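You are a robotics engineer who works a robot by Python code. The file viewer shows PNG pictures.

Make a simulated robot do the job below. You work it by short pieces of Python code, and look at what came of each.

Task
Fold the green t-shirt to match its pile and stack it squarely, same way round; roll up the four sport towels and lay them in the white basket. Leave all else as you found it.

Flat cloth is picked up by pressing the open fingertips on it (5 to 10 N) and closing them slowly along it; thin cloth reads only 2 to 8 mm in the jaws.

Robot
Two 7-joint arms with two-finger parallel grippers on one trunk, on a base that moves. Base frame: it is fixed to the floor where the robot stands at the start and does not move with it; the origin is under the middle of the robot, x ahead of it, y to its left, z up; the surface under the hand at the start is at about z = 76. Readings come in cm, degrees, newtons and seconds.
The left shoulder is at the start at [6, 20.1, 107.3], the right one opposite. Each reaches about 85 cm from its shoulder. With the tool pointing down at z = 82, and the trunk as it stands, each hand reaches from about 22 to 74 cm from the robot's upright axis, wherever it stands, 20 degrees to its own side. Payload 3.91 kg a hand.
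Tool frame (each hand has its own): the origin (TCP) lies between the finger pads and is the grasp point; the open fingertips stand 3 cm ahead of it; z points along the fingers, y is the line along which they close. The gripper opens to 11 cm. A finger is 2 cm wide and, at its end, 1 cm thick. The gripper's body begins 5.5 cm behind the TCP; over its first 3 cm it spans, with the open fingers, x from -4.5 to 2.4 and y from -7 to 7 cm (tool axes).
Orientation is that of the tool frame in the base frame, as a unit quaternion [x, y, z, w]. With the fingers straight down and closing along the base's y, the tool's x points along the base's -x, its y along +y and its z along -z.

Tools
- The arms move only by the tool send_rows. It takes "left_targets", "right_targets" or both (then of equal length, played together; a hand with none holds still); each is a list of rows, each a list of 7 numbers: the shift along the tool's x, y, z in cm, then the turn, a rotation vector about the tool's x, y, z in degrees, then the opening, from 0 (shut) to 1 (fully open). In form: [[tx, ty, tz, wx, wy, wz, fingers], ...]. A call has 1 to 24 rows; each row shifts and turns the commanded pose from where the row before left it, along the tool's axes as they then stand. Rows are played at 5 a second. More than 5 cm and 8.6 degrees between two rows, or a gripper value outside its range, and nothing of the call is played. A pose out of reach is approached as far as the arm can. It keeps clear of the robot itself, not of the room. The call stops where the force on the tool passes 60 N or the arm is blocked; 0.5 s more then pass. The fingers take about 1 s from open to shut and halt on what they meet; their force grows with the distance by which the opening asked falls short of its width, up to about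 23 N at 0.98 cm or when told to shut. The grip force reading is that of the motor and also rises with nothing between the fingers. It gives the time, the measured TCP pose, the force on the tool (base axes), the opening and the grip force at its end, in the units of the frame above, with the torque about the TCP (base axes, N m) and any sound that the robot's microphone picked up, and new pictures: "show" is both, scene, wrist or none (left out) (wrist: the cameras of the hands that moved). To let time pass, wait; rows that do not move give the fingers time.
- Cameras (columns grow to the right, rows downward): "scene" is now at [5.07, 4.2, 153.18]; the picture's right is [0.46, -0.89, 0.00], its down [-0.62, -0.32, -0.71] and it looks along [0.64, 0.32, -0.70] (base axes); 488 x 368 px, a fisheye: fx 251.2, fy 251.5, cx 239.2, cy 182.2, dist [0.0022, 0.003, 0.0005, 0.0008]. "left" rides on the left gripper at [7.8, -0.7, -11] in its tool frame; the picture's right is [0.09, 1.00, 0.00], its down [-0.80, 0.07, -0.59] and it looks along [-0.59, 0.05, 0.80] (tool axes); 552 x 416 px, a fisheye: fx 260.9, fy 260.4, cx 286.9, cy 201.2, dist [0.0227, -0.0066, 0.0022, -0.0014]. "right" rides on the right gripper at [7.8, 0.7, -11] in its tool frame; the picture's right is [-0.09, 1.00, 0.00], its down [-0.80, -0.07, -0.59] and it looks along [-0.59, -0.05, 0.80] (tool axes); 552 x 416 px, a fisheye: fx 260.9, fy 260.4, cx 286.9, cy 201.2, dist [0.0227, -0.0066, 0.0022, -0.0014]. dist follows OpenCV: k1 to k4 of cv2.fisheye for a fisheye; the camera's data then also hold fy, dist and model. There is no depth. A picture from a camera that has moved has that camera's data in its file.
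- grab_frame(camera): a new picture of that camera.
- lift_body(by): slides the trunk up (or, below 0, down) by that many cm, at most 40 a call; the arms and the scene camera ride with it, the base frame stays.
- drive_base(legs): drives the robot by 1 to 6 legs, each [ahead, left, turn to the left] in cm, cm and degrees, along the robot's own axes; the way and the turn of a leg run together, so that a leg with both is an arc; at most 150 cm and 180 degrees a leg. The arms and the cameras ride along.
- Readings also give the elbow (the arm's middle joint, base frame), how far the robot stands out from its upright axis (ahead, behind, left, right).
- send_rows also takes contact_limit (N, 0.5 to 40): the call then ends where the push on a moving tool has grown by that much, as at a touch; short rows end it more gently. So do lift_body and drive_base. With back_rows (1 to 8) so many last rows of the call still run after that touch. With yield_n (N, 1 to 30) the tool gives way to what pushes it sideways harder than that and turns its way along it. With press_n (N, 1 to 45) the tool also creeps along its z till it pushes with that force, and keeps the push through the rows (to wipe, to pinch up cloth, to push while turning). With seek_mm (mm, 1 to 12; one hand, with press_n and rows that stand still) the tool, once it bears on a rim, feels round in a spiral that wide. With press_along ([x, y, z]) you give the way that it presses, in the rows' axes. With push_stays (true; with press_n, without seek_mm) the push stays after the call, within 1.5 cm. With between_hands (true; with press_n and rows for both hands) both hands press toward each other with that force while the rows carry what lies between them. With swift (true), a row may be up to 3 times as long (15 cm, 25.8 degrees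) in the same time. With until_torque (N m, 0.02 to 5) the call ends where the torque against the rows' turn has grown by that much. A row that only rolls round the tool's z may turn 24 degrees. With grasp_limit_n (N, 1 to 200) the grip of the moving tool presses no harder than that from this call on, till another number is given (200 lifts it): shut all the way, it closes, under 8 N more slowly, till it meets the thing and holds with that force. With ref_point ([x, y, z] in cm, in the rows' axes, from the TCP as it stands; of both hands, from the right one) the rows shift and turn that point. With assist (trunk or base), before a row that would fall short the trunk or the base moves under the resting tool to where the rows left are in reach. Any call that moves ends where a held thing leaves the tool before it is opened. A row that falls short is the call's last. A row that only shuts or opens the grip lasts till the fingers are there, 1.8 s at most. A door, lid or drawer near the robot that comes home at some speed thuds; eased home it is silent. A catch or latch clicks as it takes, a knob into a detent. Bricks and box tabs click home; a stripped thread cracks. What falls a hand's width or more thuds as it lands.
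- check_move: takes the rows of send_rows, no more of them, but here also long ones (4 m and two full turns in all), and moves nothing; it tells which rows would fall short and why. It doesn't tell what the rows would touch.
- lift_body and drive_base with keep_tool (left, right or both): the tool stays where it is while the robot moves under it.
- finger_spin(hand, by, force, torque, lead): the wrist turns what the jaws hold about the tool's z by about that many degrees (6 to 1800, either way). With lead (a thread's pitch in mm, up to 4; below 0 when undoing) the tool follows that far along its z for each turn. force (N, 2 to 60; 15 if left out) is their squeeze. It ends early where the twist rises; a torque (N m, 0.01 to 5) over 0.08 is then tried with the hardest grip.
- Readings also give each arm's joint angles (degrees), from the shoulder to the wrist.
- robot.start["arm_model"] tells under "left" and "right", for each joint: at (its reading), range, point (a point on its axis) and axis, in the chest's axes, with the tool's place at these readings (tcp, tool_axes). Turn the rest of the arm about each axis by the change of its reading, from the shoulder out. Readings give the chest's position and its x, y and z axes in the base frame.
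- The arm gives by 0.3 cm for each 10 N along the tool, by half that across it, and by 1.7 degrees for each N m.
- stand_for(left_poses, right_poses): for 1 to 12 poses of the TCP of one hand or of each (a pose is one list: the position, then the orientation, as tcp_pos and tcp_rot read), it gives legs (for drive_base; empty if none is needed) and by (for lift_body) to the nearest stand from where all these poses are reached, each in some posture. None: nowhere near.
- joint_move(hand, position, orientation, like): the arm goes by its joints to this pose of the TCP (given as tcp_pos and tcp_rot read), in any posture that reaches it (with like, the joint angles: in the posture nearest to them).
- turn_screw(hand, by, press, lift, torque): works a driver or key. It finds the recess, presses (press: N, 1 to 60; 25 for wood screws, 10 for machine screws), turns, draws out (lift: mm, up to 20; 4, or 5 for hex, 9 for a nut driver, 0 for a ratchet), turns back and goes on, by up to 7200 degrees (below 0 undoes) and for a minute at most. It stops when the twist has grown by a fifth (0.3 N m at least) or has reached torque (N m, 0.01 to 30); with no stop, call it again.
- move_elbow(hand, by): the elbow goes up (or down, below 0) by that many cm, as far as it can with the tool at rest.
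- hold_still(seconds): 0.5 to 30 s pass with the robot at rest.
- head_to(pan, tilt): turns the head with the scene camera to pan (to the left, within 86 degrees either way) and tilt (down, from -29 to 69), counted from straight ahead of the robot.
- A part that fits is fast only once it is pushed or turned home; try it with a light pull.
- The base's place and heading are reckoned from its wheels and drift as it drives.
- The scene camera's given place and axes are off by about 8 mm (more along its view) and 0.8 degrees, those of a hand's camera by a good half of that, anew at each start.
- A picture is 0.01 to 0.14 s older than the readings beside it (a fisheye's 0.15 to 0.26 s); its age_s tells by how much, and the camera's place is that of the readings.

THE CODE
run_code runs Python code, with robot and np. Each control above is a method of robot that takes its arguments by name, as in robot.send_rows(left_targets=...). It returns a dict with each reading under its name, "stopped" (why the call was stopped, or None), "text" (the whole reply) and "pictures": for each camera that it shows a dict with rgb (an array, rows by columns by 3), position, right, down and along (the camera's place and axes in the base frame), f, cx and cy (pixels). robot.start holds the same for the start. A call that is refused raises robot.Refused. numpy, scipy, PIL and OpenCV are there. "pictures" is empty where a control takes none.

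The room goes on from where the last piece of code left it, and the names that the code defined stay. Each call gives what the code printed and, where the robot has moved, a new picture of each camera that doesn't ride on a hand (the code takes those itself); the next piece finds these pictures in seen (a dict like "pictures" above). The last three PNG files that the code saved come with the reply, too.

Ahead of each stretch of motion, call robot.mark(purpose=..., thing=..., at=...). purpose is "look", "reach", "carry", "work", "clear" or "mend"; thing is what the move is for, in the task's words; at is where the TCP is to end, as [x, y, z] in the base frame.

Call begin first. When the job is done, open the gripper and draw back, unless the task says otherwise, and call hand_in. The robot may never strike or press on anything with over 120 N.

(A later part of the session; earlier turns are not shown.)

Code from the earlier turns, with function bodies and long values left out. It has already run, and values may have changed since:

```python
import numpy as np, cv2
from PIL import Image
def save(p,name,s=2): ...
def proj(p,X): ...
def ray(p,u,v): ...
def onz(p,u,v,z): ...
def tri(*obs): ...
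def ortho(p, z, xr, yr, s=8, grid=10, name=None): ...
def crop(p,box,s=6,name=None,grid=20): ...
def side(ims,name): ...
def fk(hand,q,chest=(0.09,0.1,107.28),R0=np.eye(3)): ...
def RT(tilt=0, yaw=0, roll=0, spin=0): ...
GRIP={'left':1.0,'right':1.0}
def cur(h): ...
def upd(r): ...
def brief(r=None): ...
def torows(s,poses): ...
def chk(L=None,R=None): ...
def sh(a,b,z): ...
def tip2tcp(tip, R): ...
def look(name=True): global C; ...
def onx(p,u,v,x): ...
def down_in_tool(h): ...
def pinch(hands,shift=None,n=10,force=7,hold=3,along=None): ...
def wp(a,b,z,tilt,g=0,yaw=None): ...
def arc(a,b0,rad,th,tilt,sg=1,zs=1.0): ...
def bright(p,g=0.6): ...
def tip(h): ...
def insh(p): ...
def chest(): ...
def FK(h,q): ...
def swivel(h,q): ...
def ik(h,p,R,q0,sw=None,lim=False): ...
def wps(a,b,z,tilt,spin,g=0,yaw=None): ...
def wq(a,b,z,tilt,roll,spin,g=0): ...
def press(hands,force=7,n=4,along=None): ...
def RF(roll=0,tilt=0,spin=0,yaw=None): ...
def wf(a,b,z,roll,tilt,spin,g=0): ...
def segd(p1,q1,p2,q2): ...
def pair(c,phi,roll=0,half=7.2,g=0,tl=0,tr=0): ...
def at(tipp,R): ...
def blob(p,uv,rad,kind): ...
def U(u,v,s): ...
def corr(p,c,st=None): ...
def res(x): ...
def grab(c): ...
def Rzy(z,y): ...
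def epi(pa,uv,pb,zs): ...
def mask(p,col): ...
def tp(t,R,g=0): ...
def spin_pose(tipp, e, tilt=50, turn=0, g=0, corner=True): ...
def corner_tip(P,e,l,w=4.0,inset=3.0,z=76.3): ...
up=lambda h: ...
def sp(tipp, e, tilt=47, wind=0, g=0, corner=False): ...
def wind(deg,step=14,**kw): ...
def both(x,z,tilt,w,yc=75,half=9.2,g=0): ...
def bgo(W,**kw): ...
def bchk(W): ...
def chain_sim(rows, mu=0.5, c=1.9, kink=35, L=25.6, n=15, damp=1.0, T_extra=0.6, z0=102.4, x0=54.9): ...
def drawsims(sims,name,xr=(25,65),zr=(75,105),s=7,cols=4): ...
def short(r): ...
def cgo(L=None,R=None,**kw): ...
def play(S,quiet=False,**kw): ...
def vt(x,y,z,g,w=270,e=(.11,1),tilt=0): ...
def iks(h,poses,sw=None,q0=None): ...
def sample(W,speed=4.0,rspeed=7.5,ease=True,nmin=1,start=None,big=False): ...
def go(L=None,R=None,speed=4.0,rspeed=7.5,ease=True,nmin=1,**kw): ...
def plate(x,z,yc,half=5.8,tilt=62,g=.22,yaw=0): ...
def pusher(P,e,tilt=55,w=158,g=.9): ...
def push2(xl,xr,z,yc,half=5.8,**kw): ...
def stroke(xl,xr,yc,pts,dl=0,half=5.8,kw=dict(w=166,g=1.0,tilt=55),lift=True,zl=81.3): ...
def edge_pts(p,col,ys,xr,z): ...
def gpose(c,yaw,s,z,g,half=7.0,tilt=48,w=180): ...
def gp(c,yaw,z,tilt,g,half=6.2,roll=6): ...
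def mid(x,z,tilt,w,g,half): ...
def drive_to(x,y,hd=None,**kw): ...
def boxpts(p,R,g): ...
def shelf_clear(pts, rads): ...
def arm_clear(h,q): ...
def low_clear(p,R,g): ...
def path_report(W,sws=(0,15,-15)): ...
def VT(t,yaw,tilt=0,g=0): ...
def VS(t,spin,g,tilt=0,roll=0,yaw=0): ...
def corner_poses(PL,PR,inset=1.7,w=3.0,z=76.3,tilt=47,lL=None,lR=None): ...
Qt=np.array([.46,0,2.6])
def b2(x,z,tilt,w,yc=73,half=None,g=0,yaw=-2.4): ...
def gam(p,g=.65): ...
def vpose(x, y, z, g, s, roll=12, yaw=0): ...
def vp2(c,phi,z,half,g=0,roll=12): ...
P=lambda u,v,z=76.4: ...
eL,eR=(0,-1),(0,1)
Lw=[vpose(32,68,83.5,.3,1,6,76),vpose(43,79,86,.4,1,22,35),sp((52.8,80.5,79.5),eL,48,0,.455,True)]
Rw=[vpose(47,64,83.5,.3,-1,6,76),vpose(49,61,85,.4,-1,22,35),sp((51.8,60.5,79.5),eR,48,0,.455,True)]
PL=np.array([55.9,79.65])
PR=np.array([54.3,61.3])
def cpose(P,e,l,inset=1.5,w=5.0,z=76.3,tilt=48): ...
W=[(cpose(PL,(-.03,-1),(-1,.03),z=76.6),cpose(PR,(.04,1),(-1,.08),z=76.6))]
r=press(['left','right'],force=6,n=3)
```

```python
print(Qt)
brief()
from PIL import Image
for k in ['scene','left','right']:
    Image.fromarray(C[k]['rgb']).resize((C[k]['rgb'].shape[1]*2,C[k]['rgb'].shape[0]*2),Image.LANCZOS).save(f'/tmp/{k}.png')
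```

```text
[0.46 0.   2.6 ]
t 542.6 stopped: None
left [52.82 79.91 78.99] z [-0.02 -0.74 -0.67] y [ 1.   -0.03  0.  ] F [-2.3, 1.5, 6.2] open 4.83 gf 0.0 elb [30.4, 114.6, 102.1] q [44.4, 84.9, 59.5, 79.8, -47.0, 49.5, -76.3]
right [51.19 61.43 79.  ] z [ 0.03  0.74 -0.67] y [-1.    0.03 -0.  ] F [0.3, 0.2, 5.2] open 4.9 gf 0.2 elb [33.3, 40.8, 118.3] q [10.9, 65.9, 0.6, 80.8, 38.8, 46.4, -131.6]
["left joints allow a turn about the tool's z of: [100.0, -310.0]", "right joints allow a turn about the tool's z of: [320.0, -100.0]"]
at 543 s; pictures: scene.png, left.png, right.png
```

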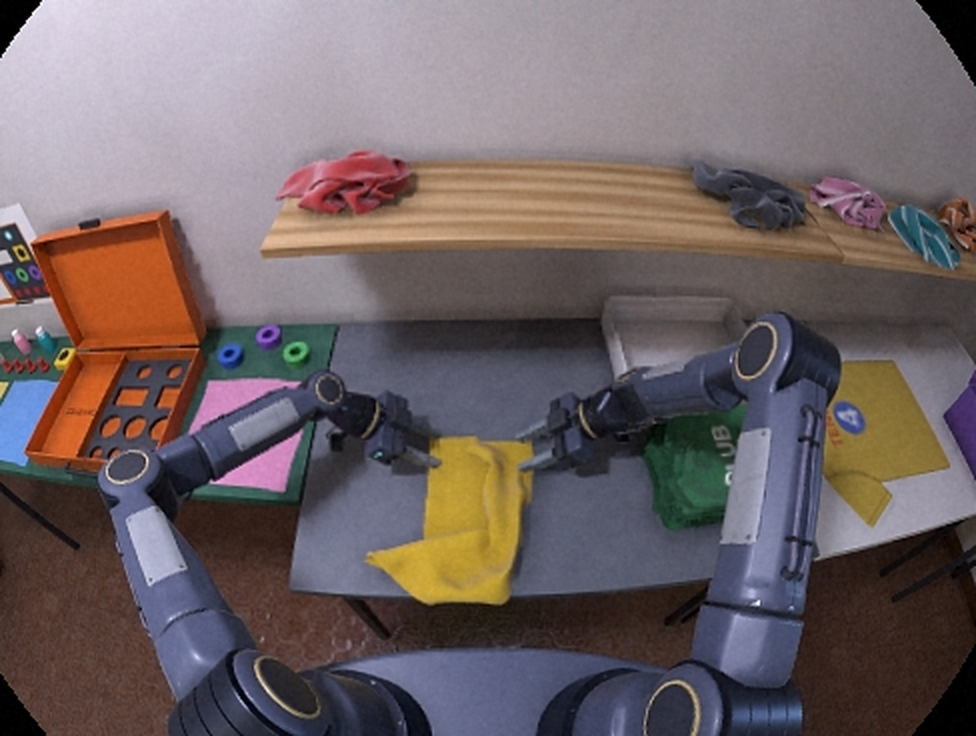

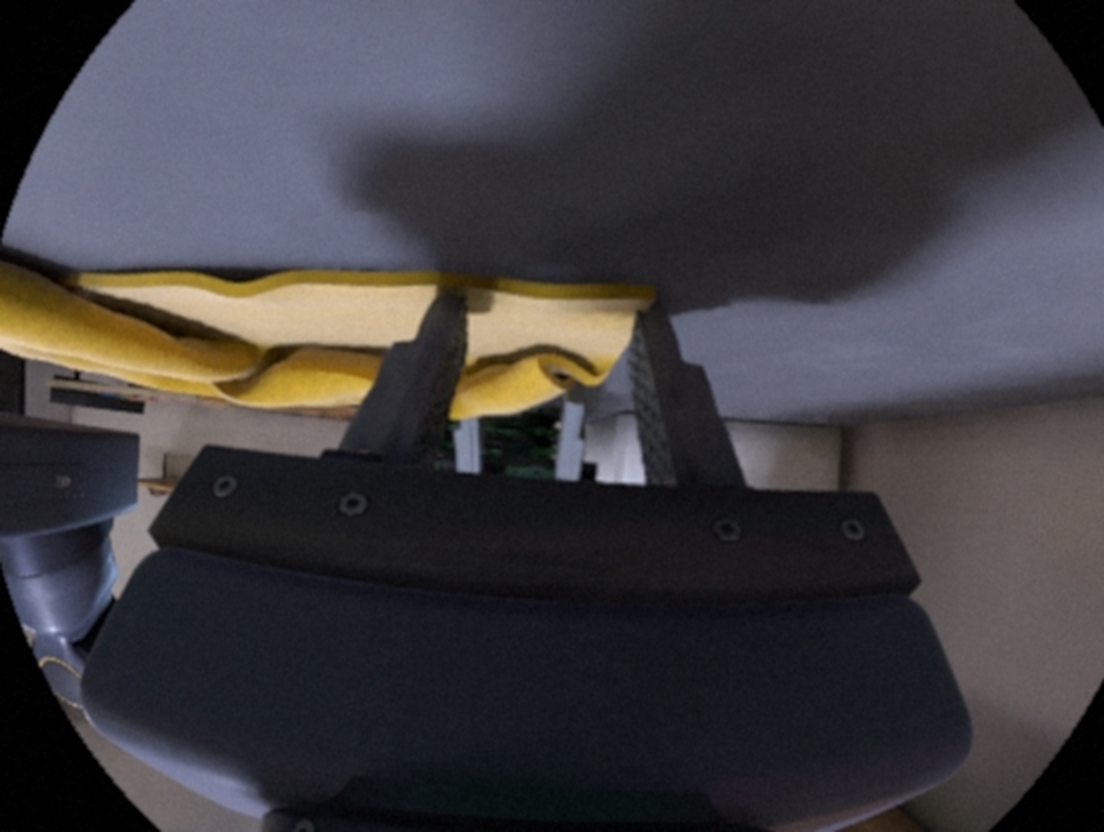

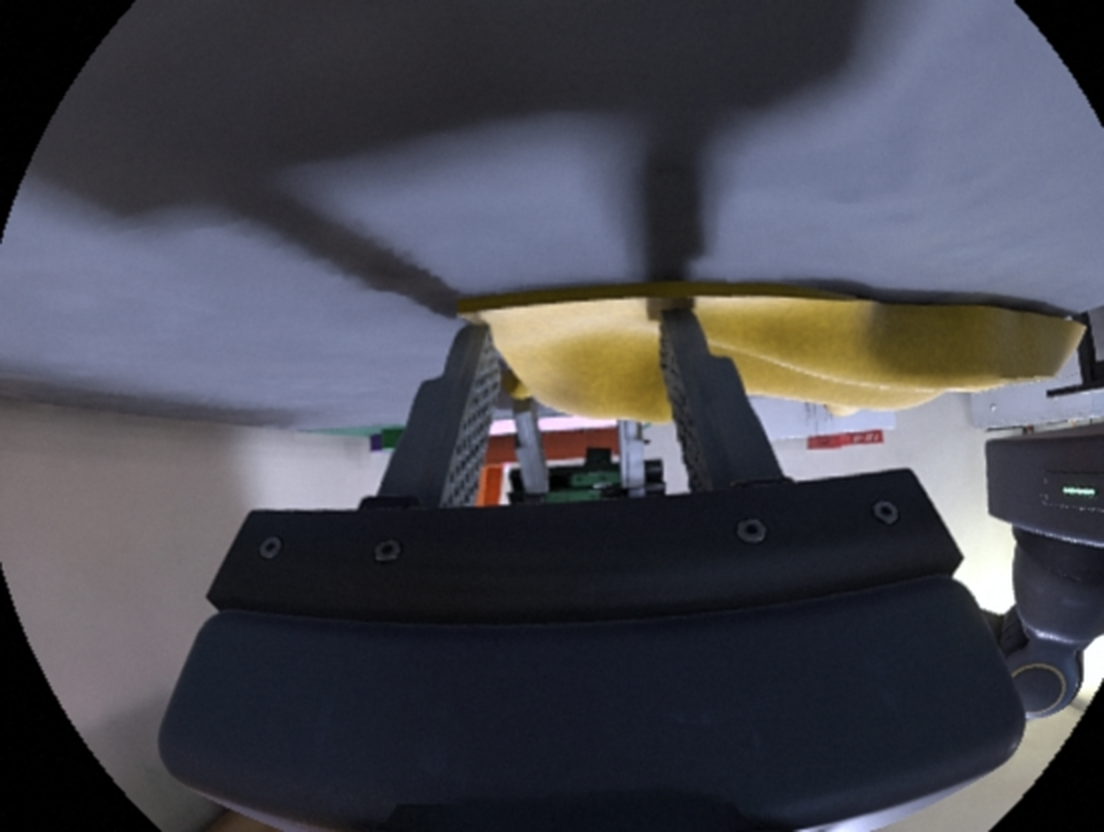

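```python
robot.mark(purpose='reach',thing='yellow sport towel, corners of its short edge',at=[52.8,79.9,79.0])
r=pinch(['left','right'],n=9,force=7,hold=4)
look()
side([Image.fromarray(C['left']['rgb']).crop((120,60,460,300)).resize((850,600),Image.LANCZOS),Image.fromarray(C['right']['rgb']).crop((120,60,460,300)).resize((850,600),Image.LANCZOS)],'/tmp/a.png')
```

```text
t 552.0 stopped: None
left [52.8  79.89 78.97] z [-0.02 -0.75 -0.66] y [ 1.   -0.03 -0.  ] F [-4.5, 1.3, 7.1] open 0.42 gf 23.0 elb [30.39, 114.6, 102.0] q [44.4, 85.0, 59.6, 79.6, -46.7, 49.6, -76.6]
right [51.22 61.48 78.96] z [ 0.03  0.75 -0.66] y [-1.    0.04 -0.  ] F [-0.3, -0.1, 7.0] open 0.74 gf 3.2 elb [33.3, 40.6, 118.1] q [11.2, 66.1, 1.0, 80.7, 38.8, 46.3, -131.7]
["left joints allow a turn about the tool's z of: [100.0, -310.0]", "right joints allow a turn about the tool's z of: [320.0, -100.0]"]
at 552 s; pictures: scene, a.png
```

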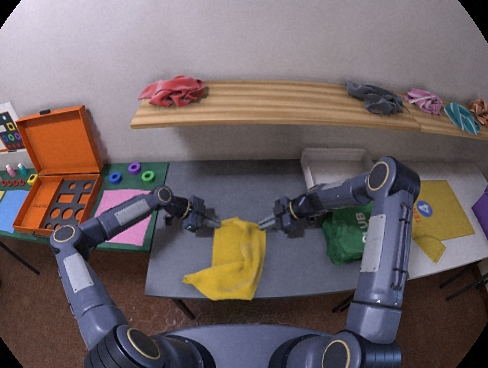

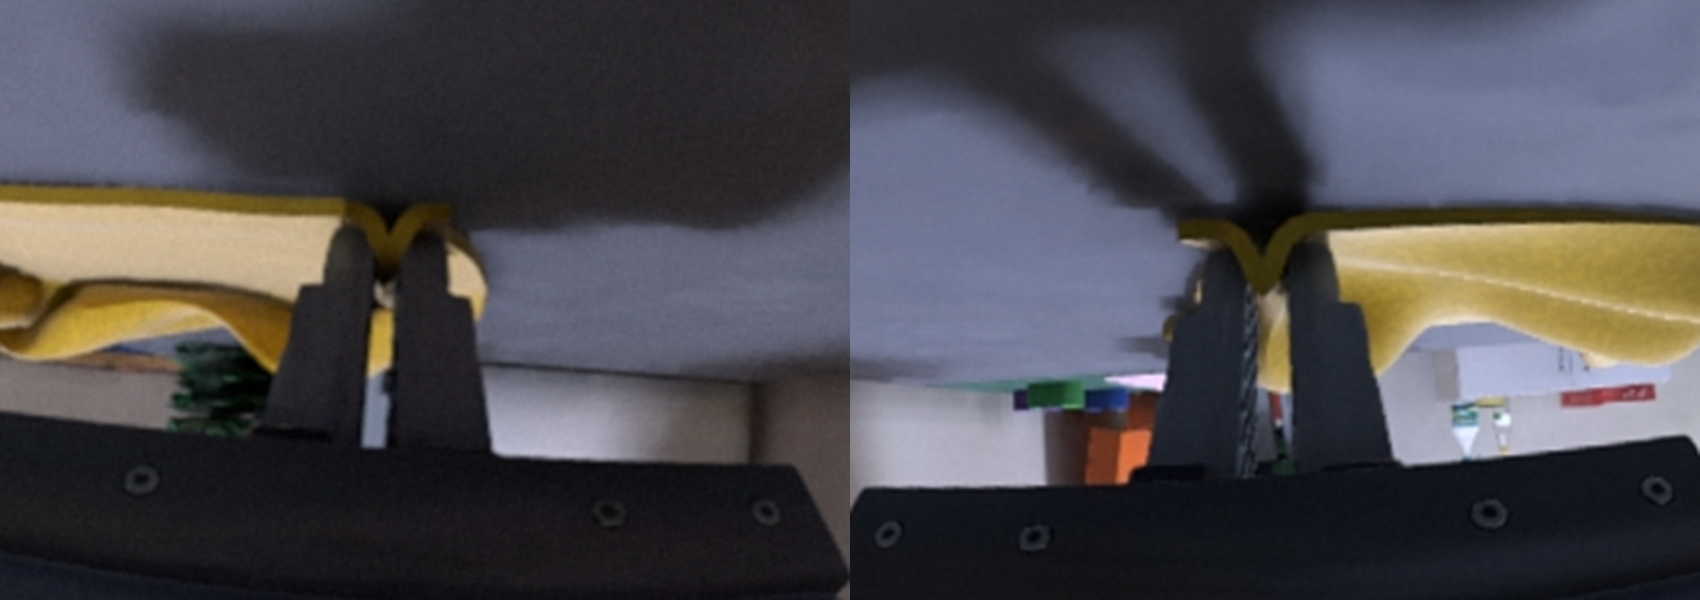

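```python
r=upd(robot.send_rows(left_targets=[[0,0,0,0,0,0,0]]*2,right_targets=[[0,0,0,0,0,0,0]]*2,grasp_limit_n=200)); brief(r)
print(r['text'])
look()
side([Image.fromarray(C['left']['rgb']).crop((120,60,460,300)).resize((850,600),Image.LANCZOS),Image.fromarray(C['right']['rgb']).crop((120,60,460,300)).resize((850,600),Image.LANCZOS)],'/tmp/a.png')
```

```text
t 552.5 stopped: None
left [52.8  79.89 78.97] z [-0.02 -0.75 -0.66] y [ 1.   -0.03 -0.  ] F [-4.5, 1.3, 7.0] open 0.42 gf 22.9 elb [30.39, 114.6, 102.0] q [44.4, 85.0, 59.6, 79.6, -46.7, 49.6, -76.6]
right [51.22 61.48 78.96] z [ 0.03  0.75 -0.66] y [-1.    0.04 -0.  ] F [-0.2, 0.1, 7.0] open 0.74 gf 3.7 elb [33.3, 40.6, 118.1] q [11.2, 66.1, 1.0, 80.7, 38.8, 46.3, -131.7]
["left joints allow a turn about the tool's z of: [100.0, -310.0]", "right joints allow a turn about the tool's z of: [320.0, -100.0]"]
time: 552.5
left_tcp_pos: [52.8, 79.89, 78.97]
left_tcp_rot: [0.653, 0.636, -0.294, 0.286]
left_wrist_force: [-4.5, 1.3, 7.0]
left_mean force: [-4.57, 1.31, 7.04]
left_wrist_torque: [-0.22, -0.19, 0.26]
left_opening: 0.42
left_grasp_force: 22.9
left_joint angles: [44.4, 85.0, 59.6, 79.6, -46.7, 49.6, -76.6]
left_elbow: [30.39, 114.6, 102.0]
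right_tcp_pos: [51.22, 61.48, 78.96]
right_tcp_rot: [-0.633, 0.656, 0.284, 0.297]
right_wrist_force: [-0.2, 0.1, 7.0]
right_mean force: [-0.24, -0.02, 6.97]
right_wrist_torque: [0.03, 0.05, 0.03]
right_opening: 0.74
right_grasp_force: 3.7
right_joint angles: [11.2, 66.1, 1.0, 80.7, 38.8, 46.3, -131.7]
right_elbow: [33.3, 40.6, 118.1]
left joints allow a turn about the tool's z of: [100.0, -310.0]
right joints allow a turn about the tool's z of: [320.0, -100.0]
trunk travel left (down, up): [-51.5, 7.5]
robot x, y, heading: [-1.55, 72.8, -2.4]
stands out: [60.0, 29.0, 50.0, 37.0]
chest position: [-1.42, 72.74, 107.26]
chest axes: [[0.9989, -0.0461, -0.0017], [0.0461, 0.9989, -0.0002], [0.0017, 0.0001, 1.0]]
head pan, tilt: [0.1, 47.9]
at 553 s; pictures: scene, a.png
```

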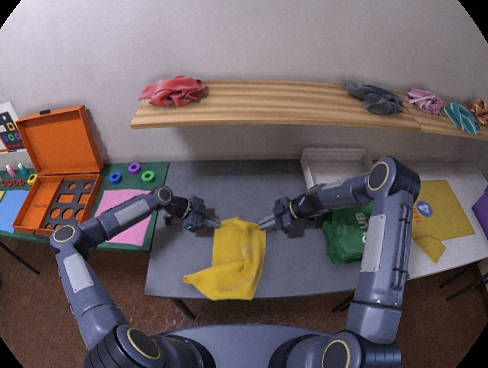

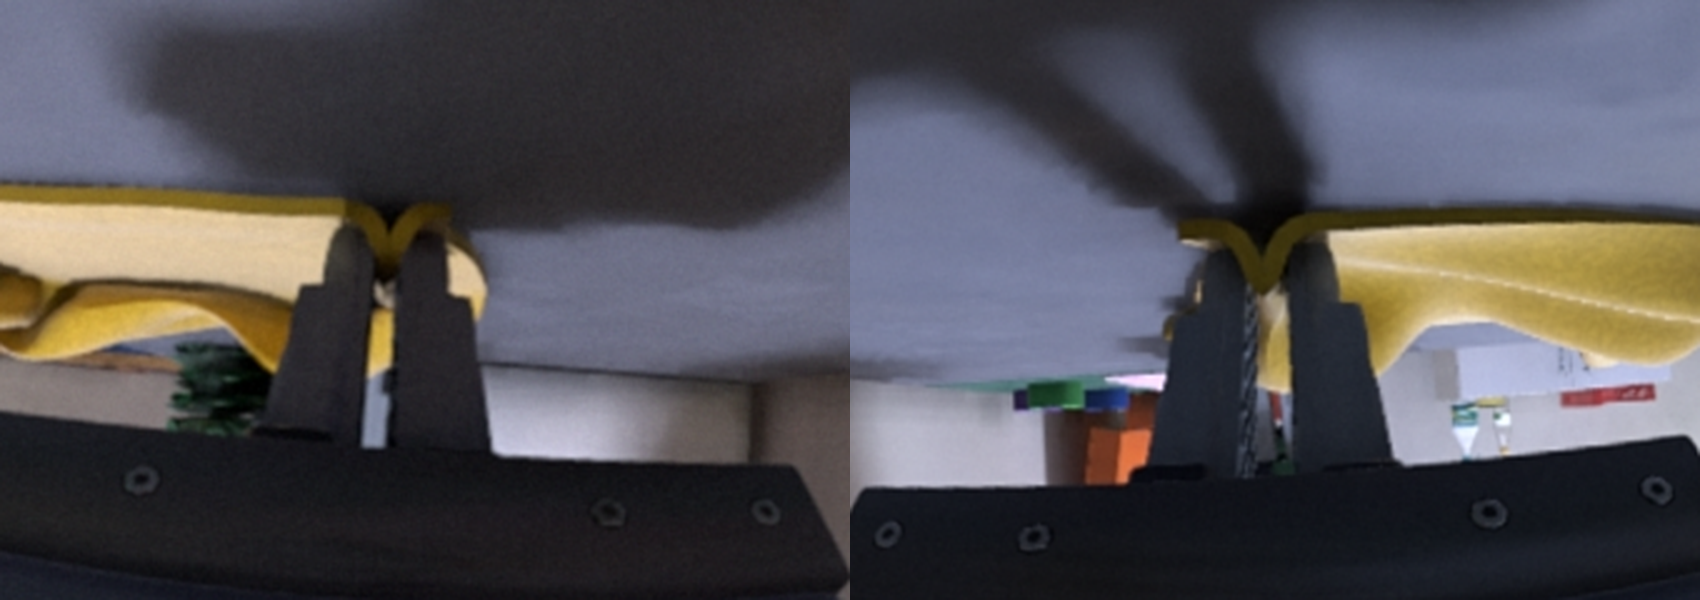

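```python
r=upd(robot.send_rows(right_targets=[[0,0,0,0,0,0,0.03],[0,0,0,0,0,0,0],[0,0,0,0,0,0,0]])); brief(r)
look()
side([Image.fromarray(C['left']['rgb']).crop((120,60,460,300)).resize((850,600),Image.LANCZOS),Image.fromarray(C['right']['rgb']).crop((120,60,460,300)).resize((850,600),Image.LANCZOS)],'/tmp/a.png')
```

```text
t 554.0 stopped: None
left [52.81 79.89 78.97] z [-0.02 -0.75 -0.66] y [ 1.   -0.03 -0.  ] F [-4.4, 1.3, 6.9] open 0.42 gf 22.6 elb [30.39, 114.6, 102.0] q [44.4, 84.9, 59.6, 79.6, -46.8, 49.6, -76.6]
right [51.21 61.48 79.02] z [ 0.03  0.75 -0.66] y [-1.    0.04 -0.  ] F [-0.3, 0.4, 1.9] open 0.42 gf 23.1 elb [33.2, 40.6, 118.1] q [11.3, 66.0, 1.0, 80.6, 38.7, 46.6, -131.6]
["right joints allow a turn about the tool's z of: [320.0, -100.0]"]
at 554 s; pictures: scene, a.png
```

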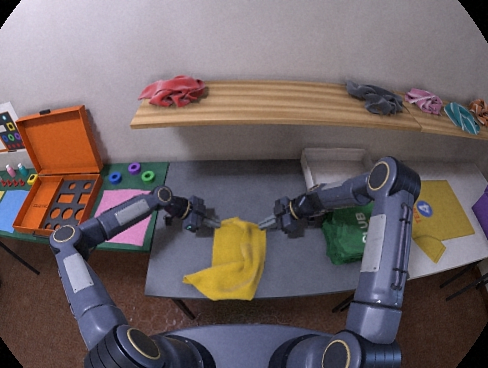

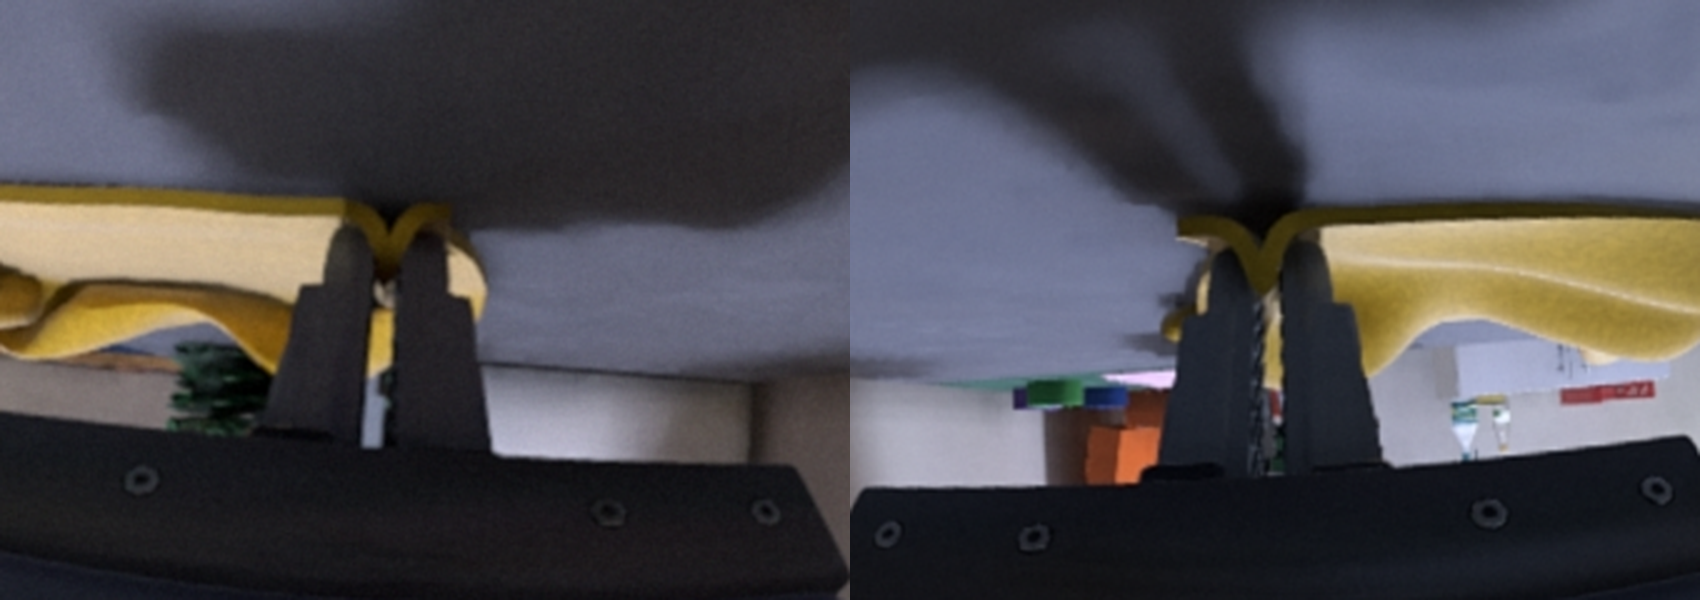

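```python
HALF=10.8
robot.mark(purpose='work',thing='yellow sport towel: lift it by the hem to roll it',at=[46.5,86.3,114])
W=[b2(51.5,81,52,0,70.9,7.6),b2(49.5,90,64,0,71.6,9.6),b2(47,102,78,0,72.4,10.5),b2(46,114,88,0,73,10.8)]
r=bgo(W,speed=3.0)
look()
side([Image.fromarray(C['left']['rgb']).resize((828,624),Image.LANCZOS),Image.fromarray(C['right']['rgb']).resize((828,624),Image.LANCZOS)],'/tmp/a.png')
crop(C['scene'],(130,70,350,320),4,'/tmp/b.png',grid=0)
```

```text
t 557.8 stopped: None
left [ 46.44  86.04 114.36] z [-0.04 -1.   -0.04] y [ 1.   -0.05  0.  ] F [-4.3, 0.5, -0.1] open 0.42 gf 23.2 elb [21.7, 122.1, 106.59] q [62.5, 73.5, 97.3, 92.9, -12.2, 63.2, -70.4]
right [ 45.28  60.08 114.18] z [ 0.04  1.   -0.05] y [-1.    0.04 -0.  ] F [-0.5, 2.5, -1.5] open 0.42 gf 23.6 elb [18.4, 34.8, 132.1] q [25.1, 30.8, 20.2, 96.4, 58.3, 77.6, -123.2]
["left joints allow a turn about the tool's z of: [130.0, -290.0]", "right joints allow a turn about the tool's z of: [300.0, -50.0]"]
at 560 s; pictures: scene, a.png, b.png
```

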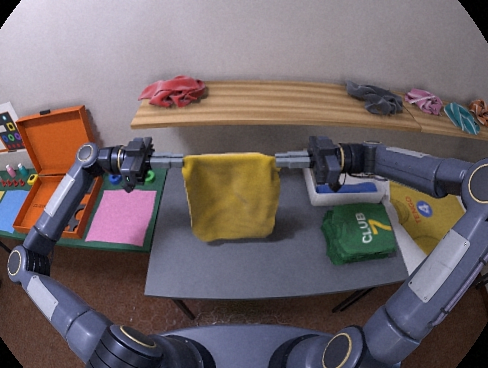

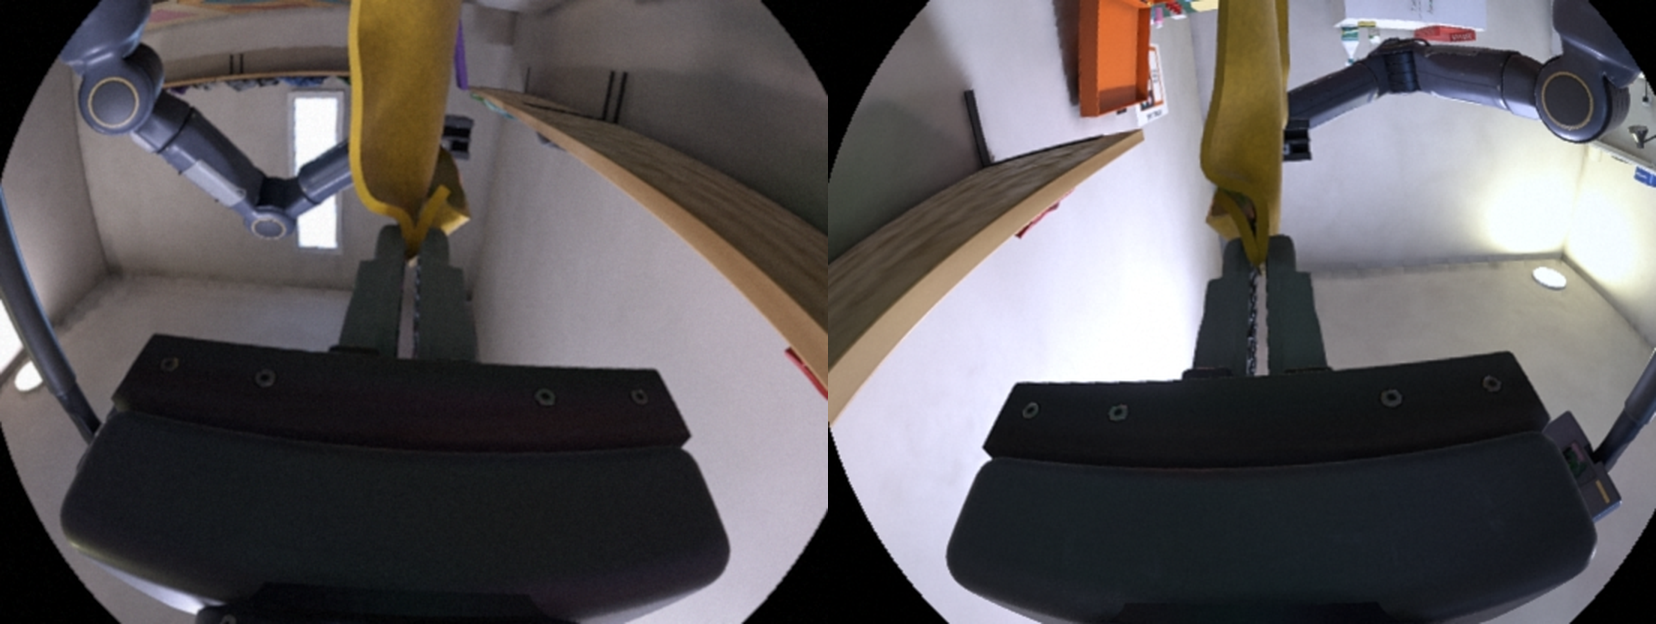

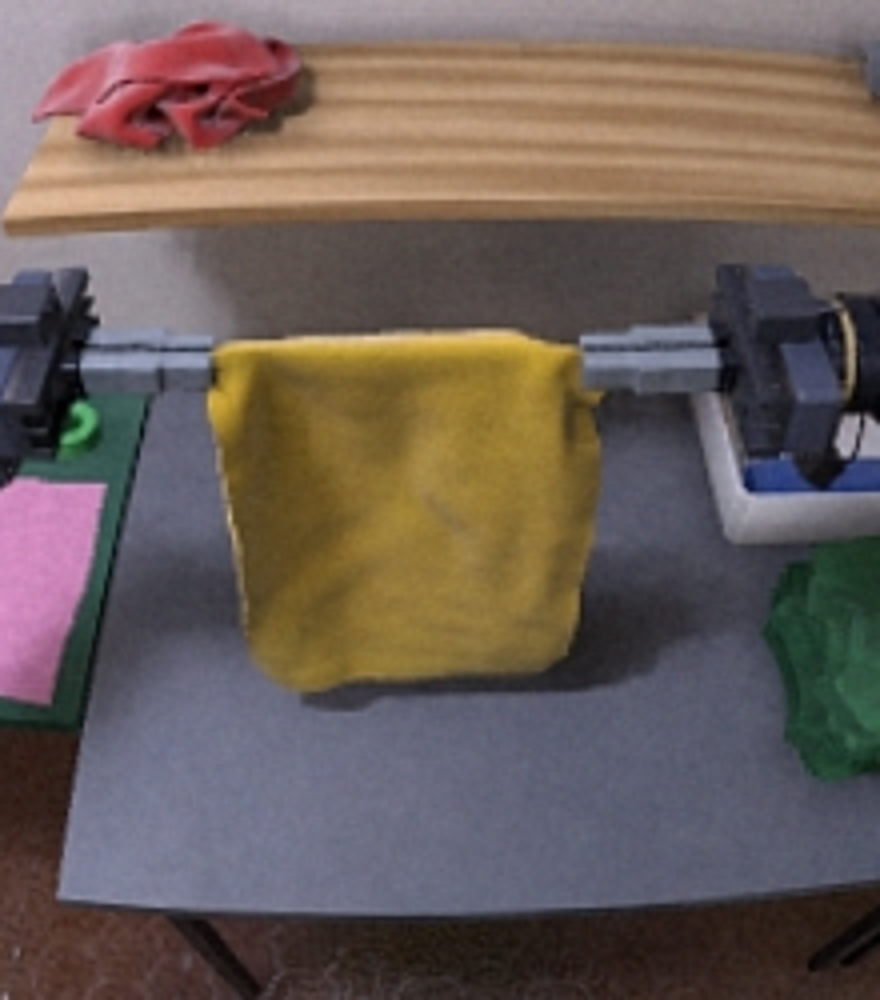

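```python
p=C['scene']
def onx(p,u,v,x):
    d=ray(p,u,v); return p['position']+d*(x-p['position'][0])/d[0]
for uv in [(194,237),(205,242),(235,240),(265,238),(273,232)]:
    print(uv,onx(p,*uv,45.3).round(1),onz(p,*uv,76).round(1))
for h in ('left','right'):
    print(h,[j['range'] for j in robot.start['arm_model'][h]['joints']] if 'joints' in robot.start['arm_model'][h] else robot.start['arm_model'][h].keys())
def wpath(a,b,n=None):
    # a,b = (x,z,tilt,w,yc,half)
    a=np.array(a,float); b=np.array(b,float); n=n or int(np.ceil(abs(b[3]-a[3])/45))
    return [b2(*(a+(b-a)*(i+1)/n)) for i in range(n)]
for wend in (280,295,305):
    print(wend); bchk(wpath((46,114,88,0,73,10.8),(46,109,88,wend,73,10.8)))
```

```text
(194, 237) [45.3 85.6 81.2] [48.3 86.6 76. ]
(205, 242) [45.3 82.4 77.6] [46.2 82.7 76. ]
(235, 240) [45.3 72.4 78.3] [46.6 72.4 76. ]
(265, 238) [45.3 62.5 78.6] [46.7 62.1 76. ]
(273, 232) [45.3 60.2 82.3] [48.9 59.  76. ]
left dict_keys(['at', 'range', 'point', 'axis', 'slides', 'tcp', 'tool_axes'])
right dict_keys(['at', 'range', 'point', 'axis', 'slides', 'tcp', 'tool_axes'])
280
every row is in reach
295
every row is in reach
305
every row is in reach
at 563 s; pictures: scene
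```

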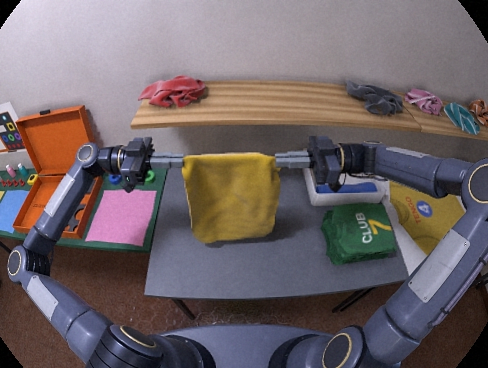

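```python
robot.mark(purpose='work',thing='yellow sport towel: wind the hem into a core',at=[46.5,86.0,114])
r=wind(180,14)
look()
side([Image.fromarray(C['left']['rgb']).resize((828,624),Image.LANCZOS),Image.fromarray(C['right']['rgb']).resize((828,624),Image.LANCZOS)],'/tmp/a.png')
crop(C['scene'],(130,70,350,320),4,'/tmp/b.png',grid=0)
```

```text
t 565.9 stopped: None
left [ 46.41  86.05 114.35] z [-0.04 -1.   -0.04] y [-1.    0.05 -0.  ] F [-3.9, 0.6, 0.0] open 0.38 gf 23.1 elb [19.6, 117.3, 125.3] q [53.4, 40.6, 55.8, 93.0, 36.9, 71.2, 71.0]
right [ 45.34  59.96 114.2 ] z [ 0.05  1.   -0.04] y [ 1.   -0.04  0.  ] F [-0.4, 1.8, -1.3] open 0.38 gf 22.8 elb [19.2, 38.4, 133.8] q [11.3, 29.5, 1.2, 96.3, 65.4, 84.5, 53.1]
["left joints allow a turn about the tool's z of: [320.0, -110.0]", "right joints allow a turn about the tool's z of: [120.0, -230.0]"]
at 568 s; pictures: scene, a.png, b.png
```

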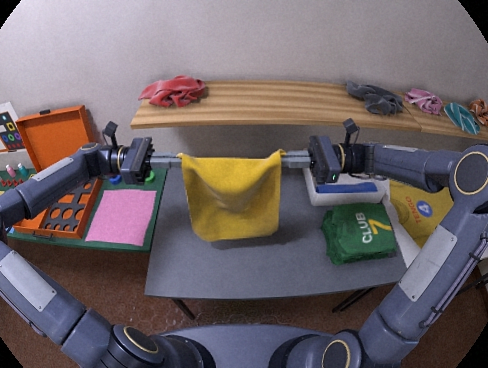

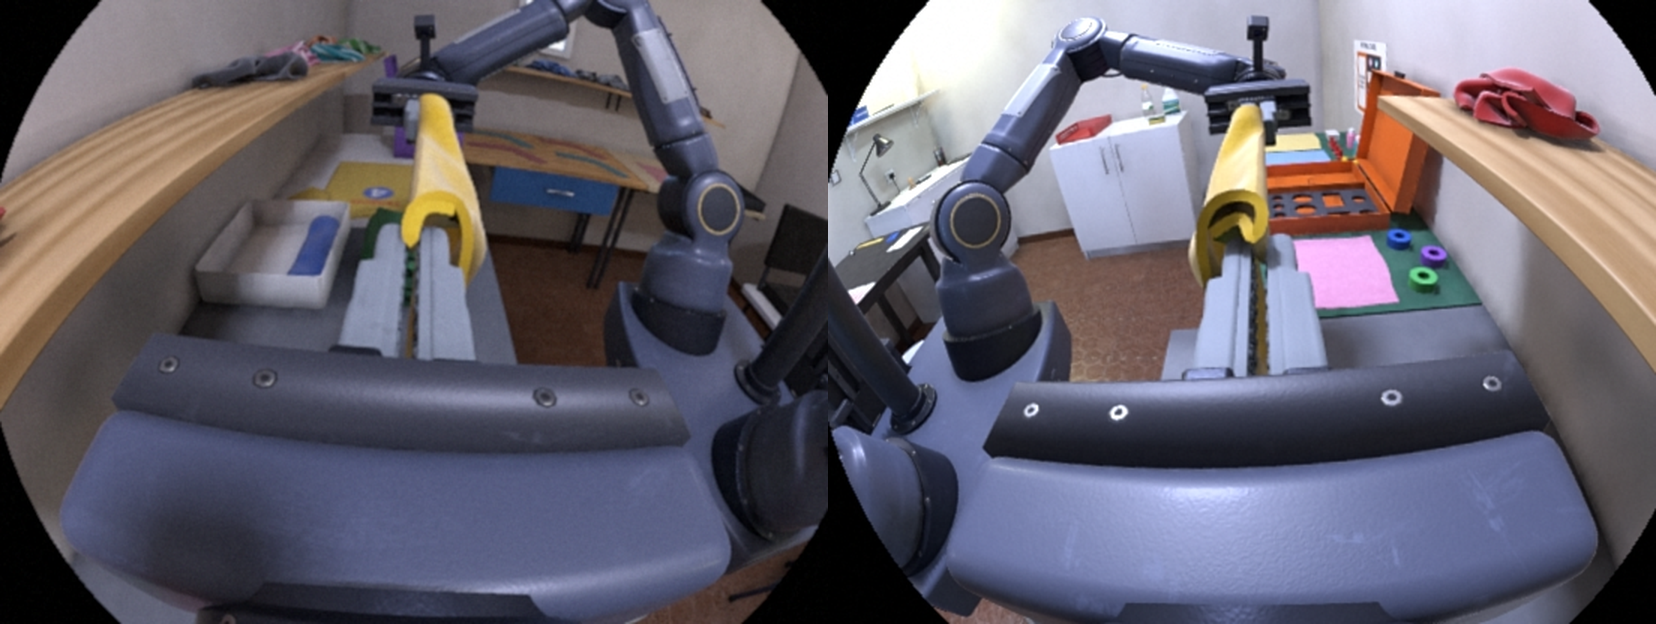

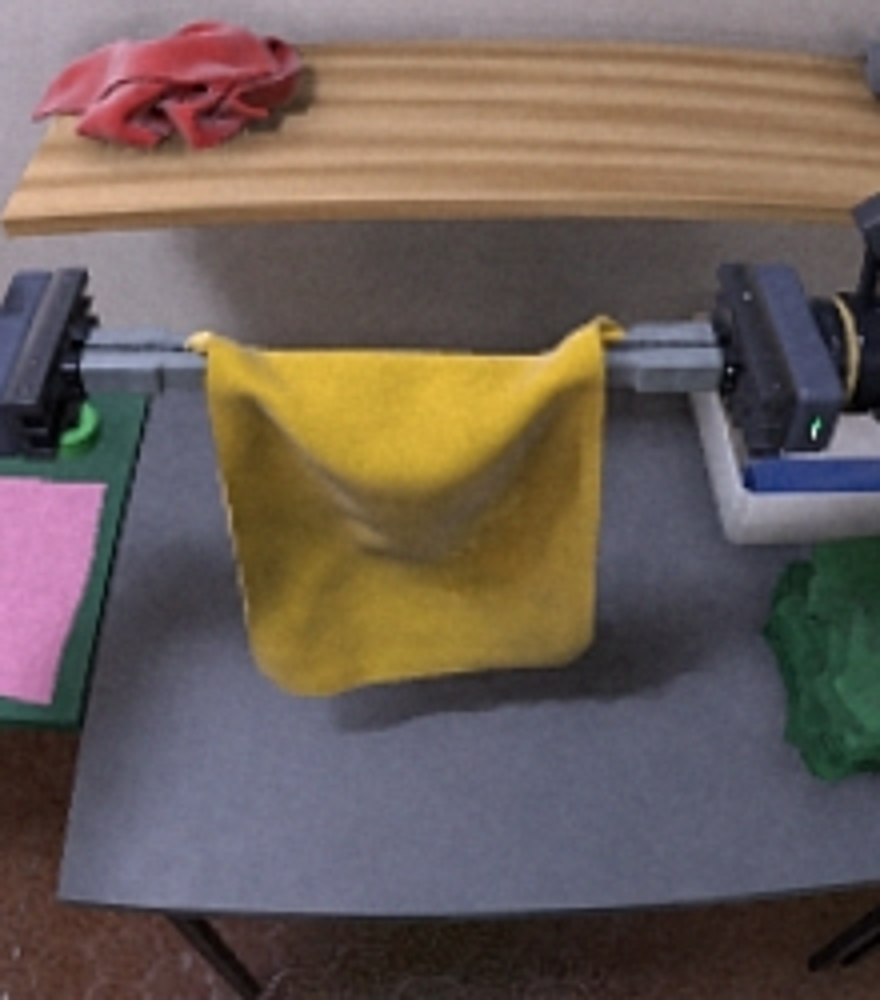

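```python
look()
a=crop(C['scene'],(175,140,300,260),7,grid=0)
b=crop(C['left'],(240,40,360,220),5,grid=0)
c=crop(C['right'],(210,40,330,220),5,grid=0)
side([a,b,c],'/tmp/a.png')
```

```text
at 569 s; pictures: none, as the robot has not moved
```

View /tmp/a.png

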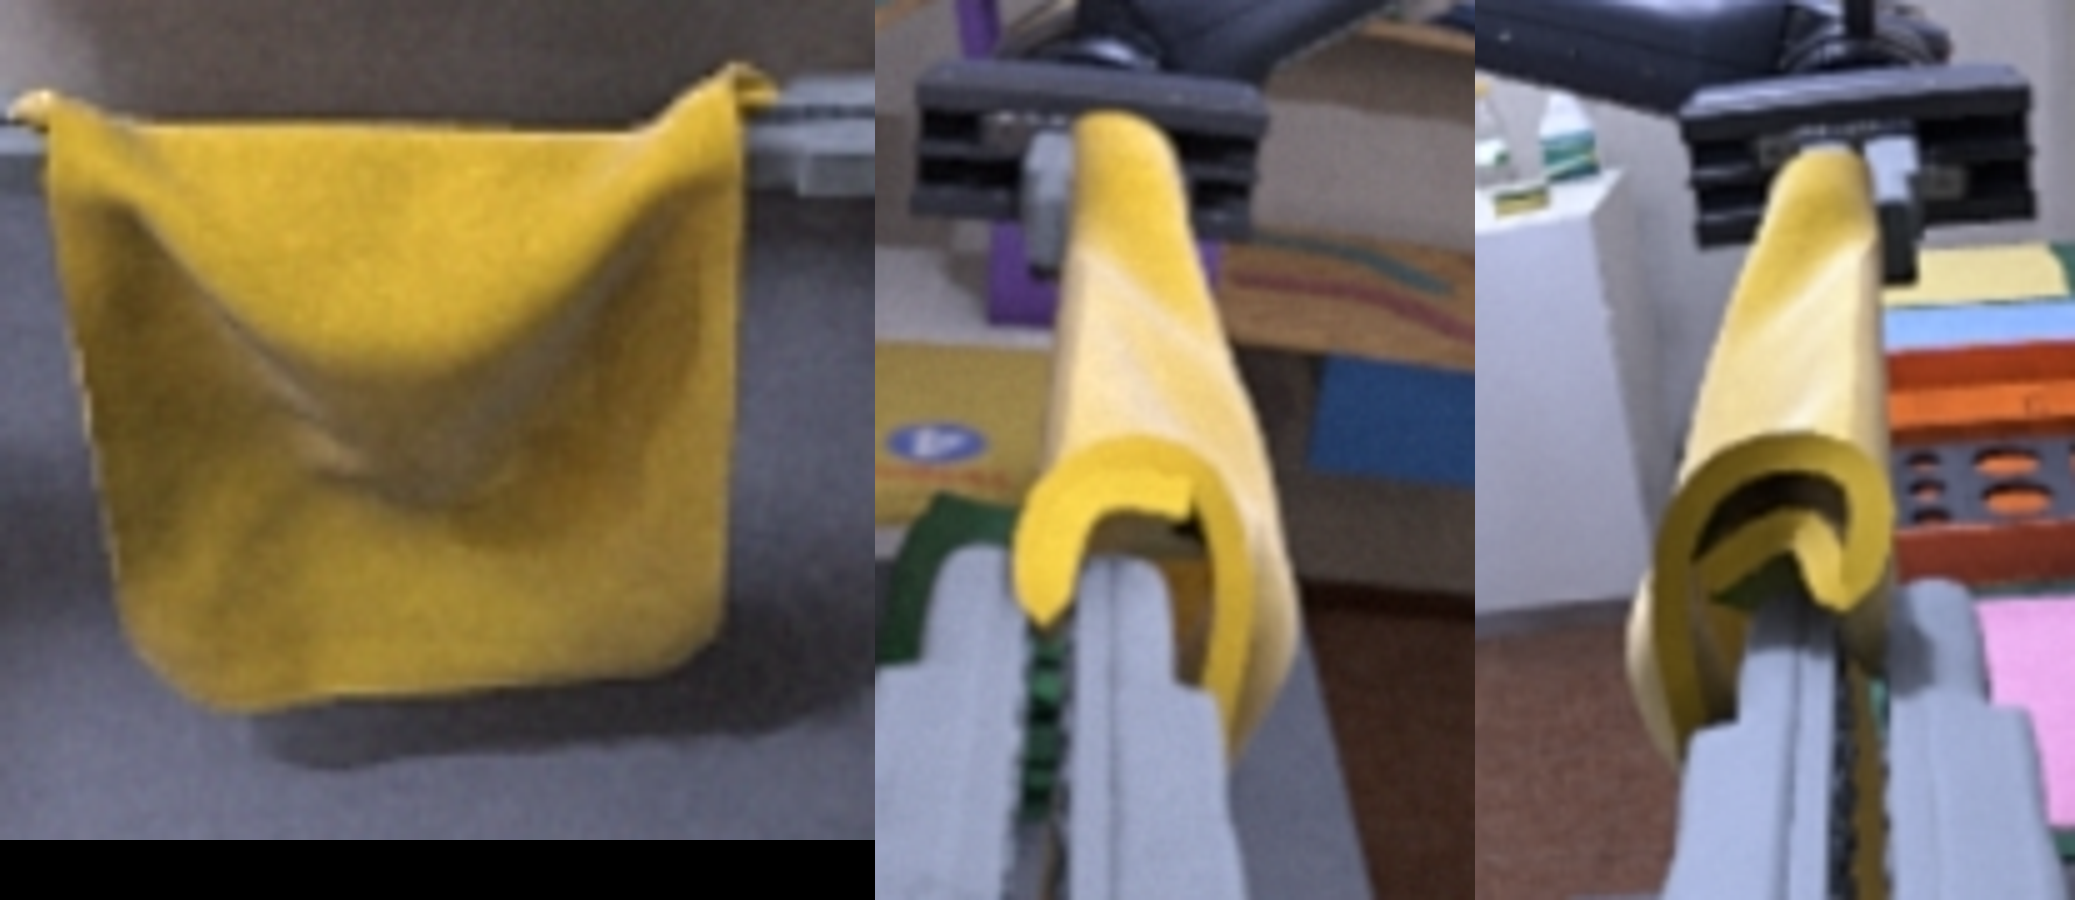

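```python
HALF=11.0
W=wpath((46,114,88,180,73,10.8),(46,111,88,300,73,11.0))
r=bgo(W,rspeed=8.4)
look()
side([Image.fromarray(C['left']['rgb']).resize((828,624),Image.LANCZOS),Image.fromarray(C['right']['rgb']).resize((828,624),Image.LANCZOS)],'/tmp/a.png')
crop(C['scene'],(150,100,320,280),6,'/tmp/b.png',grid=0)
```

```text
t 573.1 stopped: None
left [ 46.12  86.59 111.36] z [-0.04 -1.   -0.04] y [ 0.5  -0.05  0.87] F [-4.2, -0.3, 0.0] open 0.38 gf 23.2 elb [22.1, 109.9, 131.0] q [29.1, 32.6, 14.5, 94.5, 56.3, 85.5, 172.5]
right [ 45.04  59.45 111.35] z [ 0.04  1.   -0.04] y [-0.5  -0.01 -0.86] F [-0.6, 2.6, -1.4] open 0.38 gf 22.7 elb [21.2, 40.4, 133.5] q [4.5, 32.8, -11.0, 97.5, 68.8, 89.4, 167.1]
["left joints allow a turn about the tool's z of: [360.0, 0.0]", "right joints allow a turn about the tool's z of: [0.0, -350.0]"]
at 574 s; pictures: scene, a.png, b.png
```

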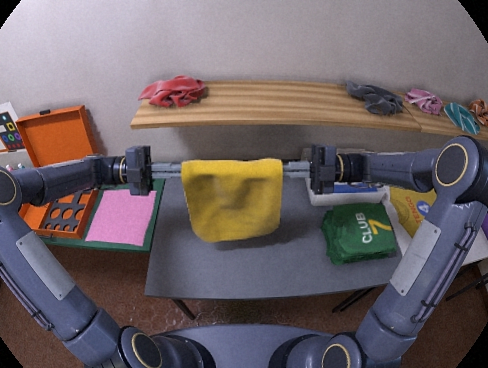

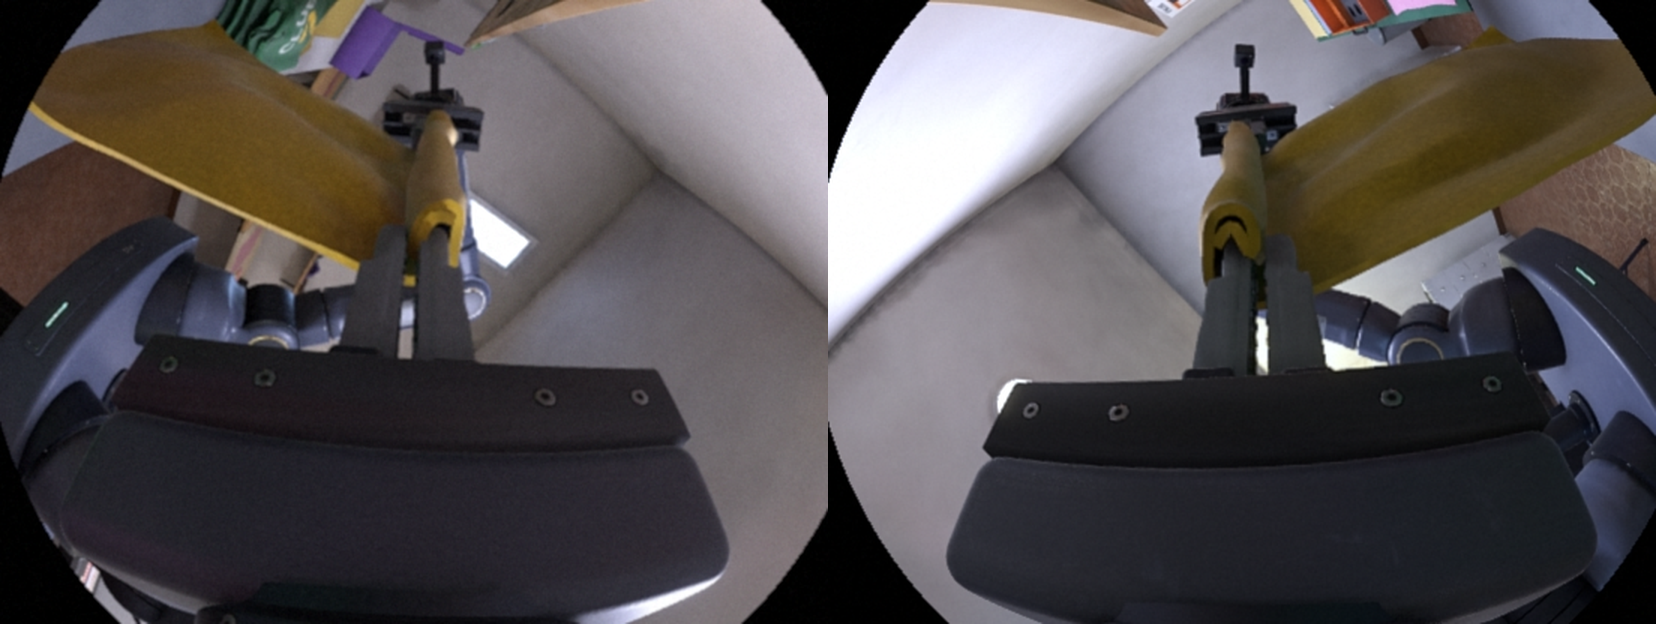

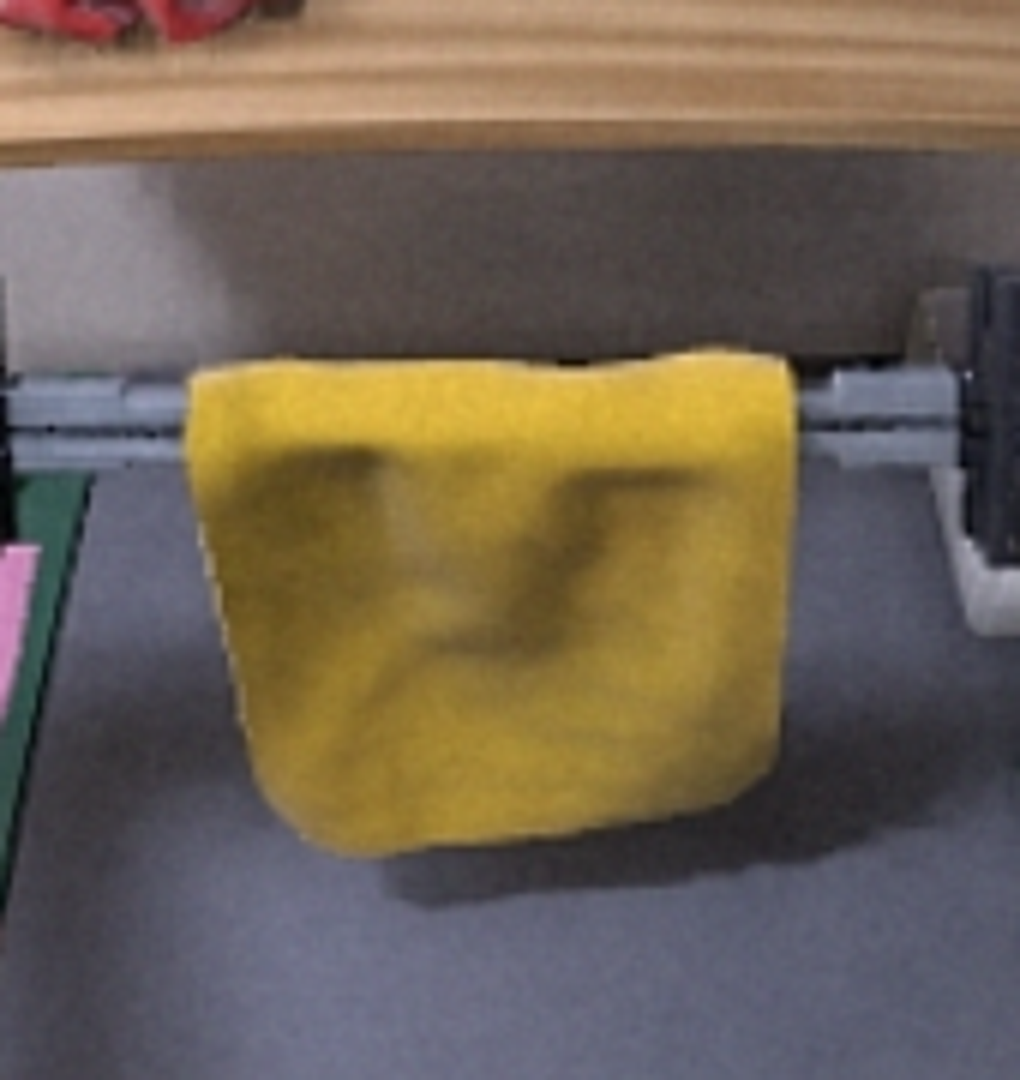

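```python
look()
L_,R_,S_=C['left'],C['right'],C['scene']
side([crop(gam(L_),(0,0,200,140),5,grid=20),crop(gam(R_),(380,0,552,140),5,grid=20)],'/tmp/a.png')
print('left corner',tri((L_,22,69),(R_,445,19)))
print('left corner',tri((L_,22,69),(S_,193,229),(R_,445,19)))
print('right corner',tri((L_,142,15),(S_,279,226)))
for uv in [(207,242),(240,239),(270,234)]: print(onx(S_,*uv,44.5).round(1),onx(S_,*uv,46).round(1))
```

```text
left corner (array([42.72, 81.6 , 86.97]), [1.9767060863991228, 1.97670608639913])
left corner (array([43.33, 83.2 , 87.68]), [2.181812248906696, 1.810670416067419, 2.5309722130741137])
right corner (array([44.29, 59.12, 86.36]), [0.6290024240403052, 0.6290024240403046])
[44.5 81.6 79.1] [46.  81.9 76.3]
[44.5 70.8 80.3] [46.  70.7 77.6]
[44.5 61.2 82.5] [46.  60.8 79.9]
at 574 s; pictures: a.png
```

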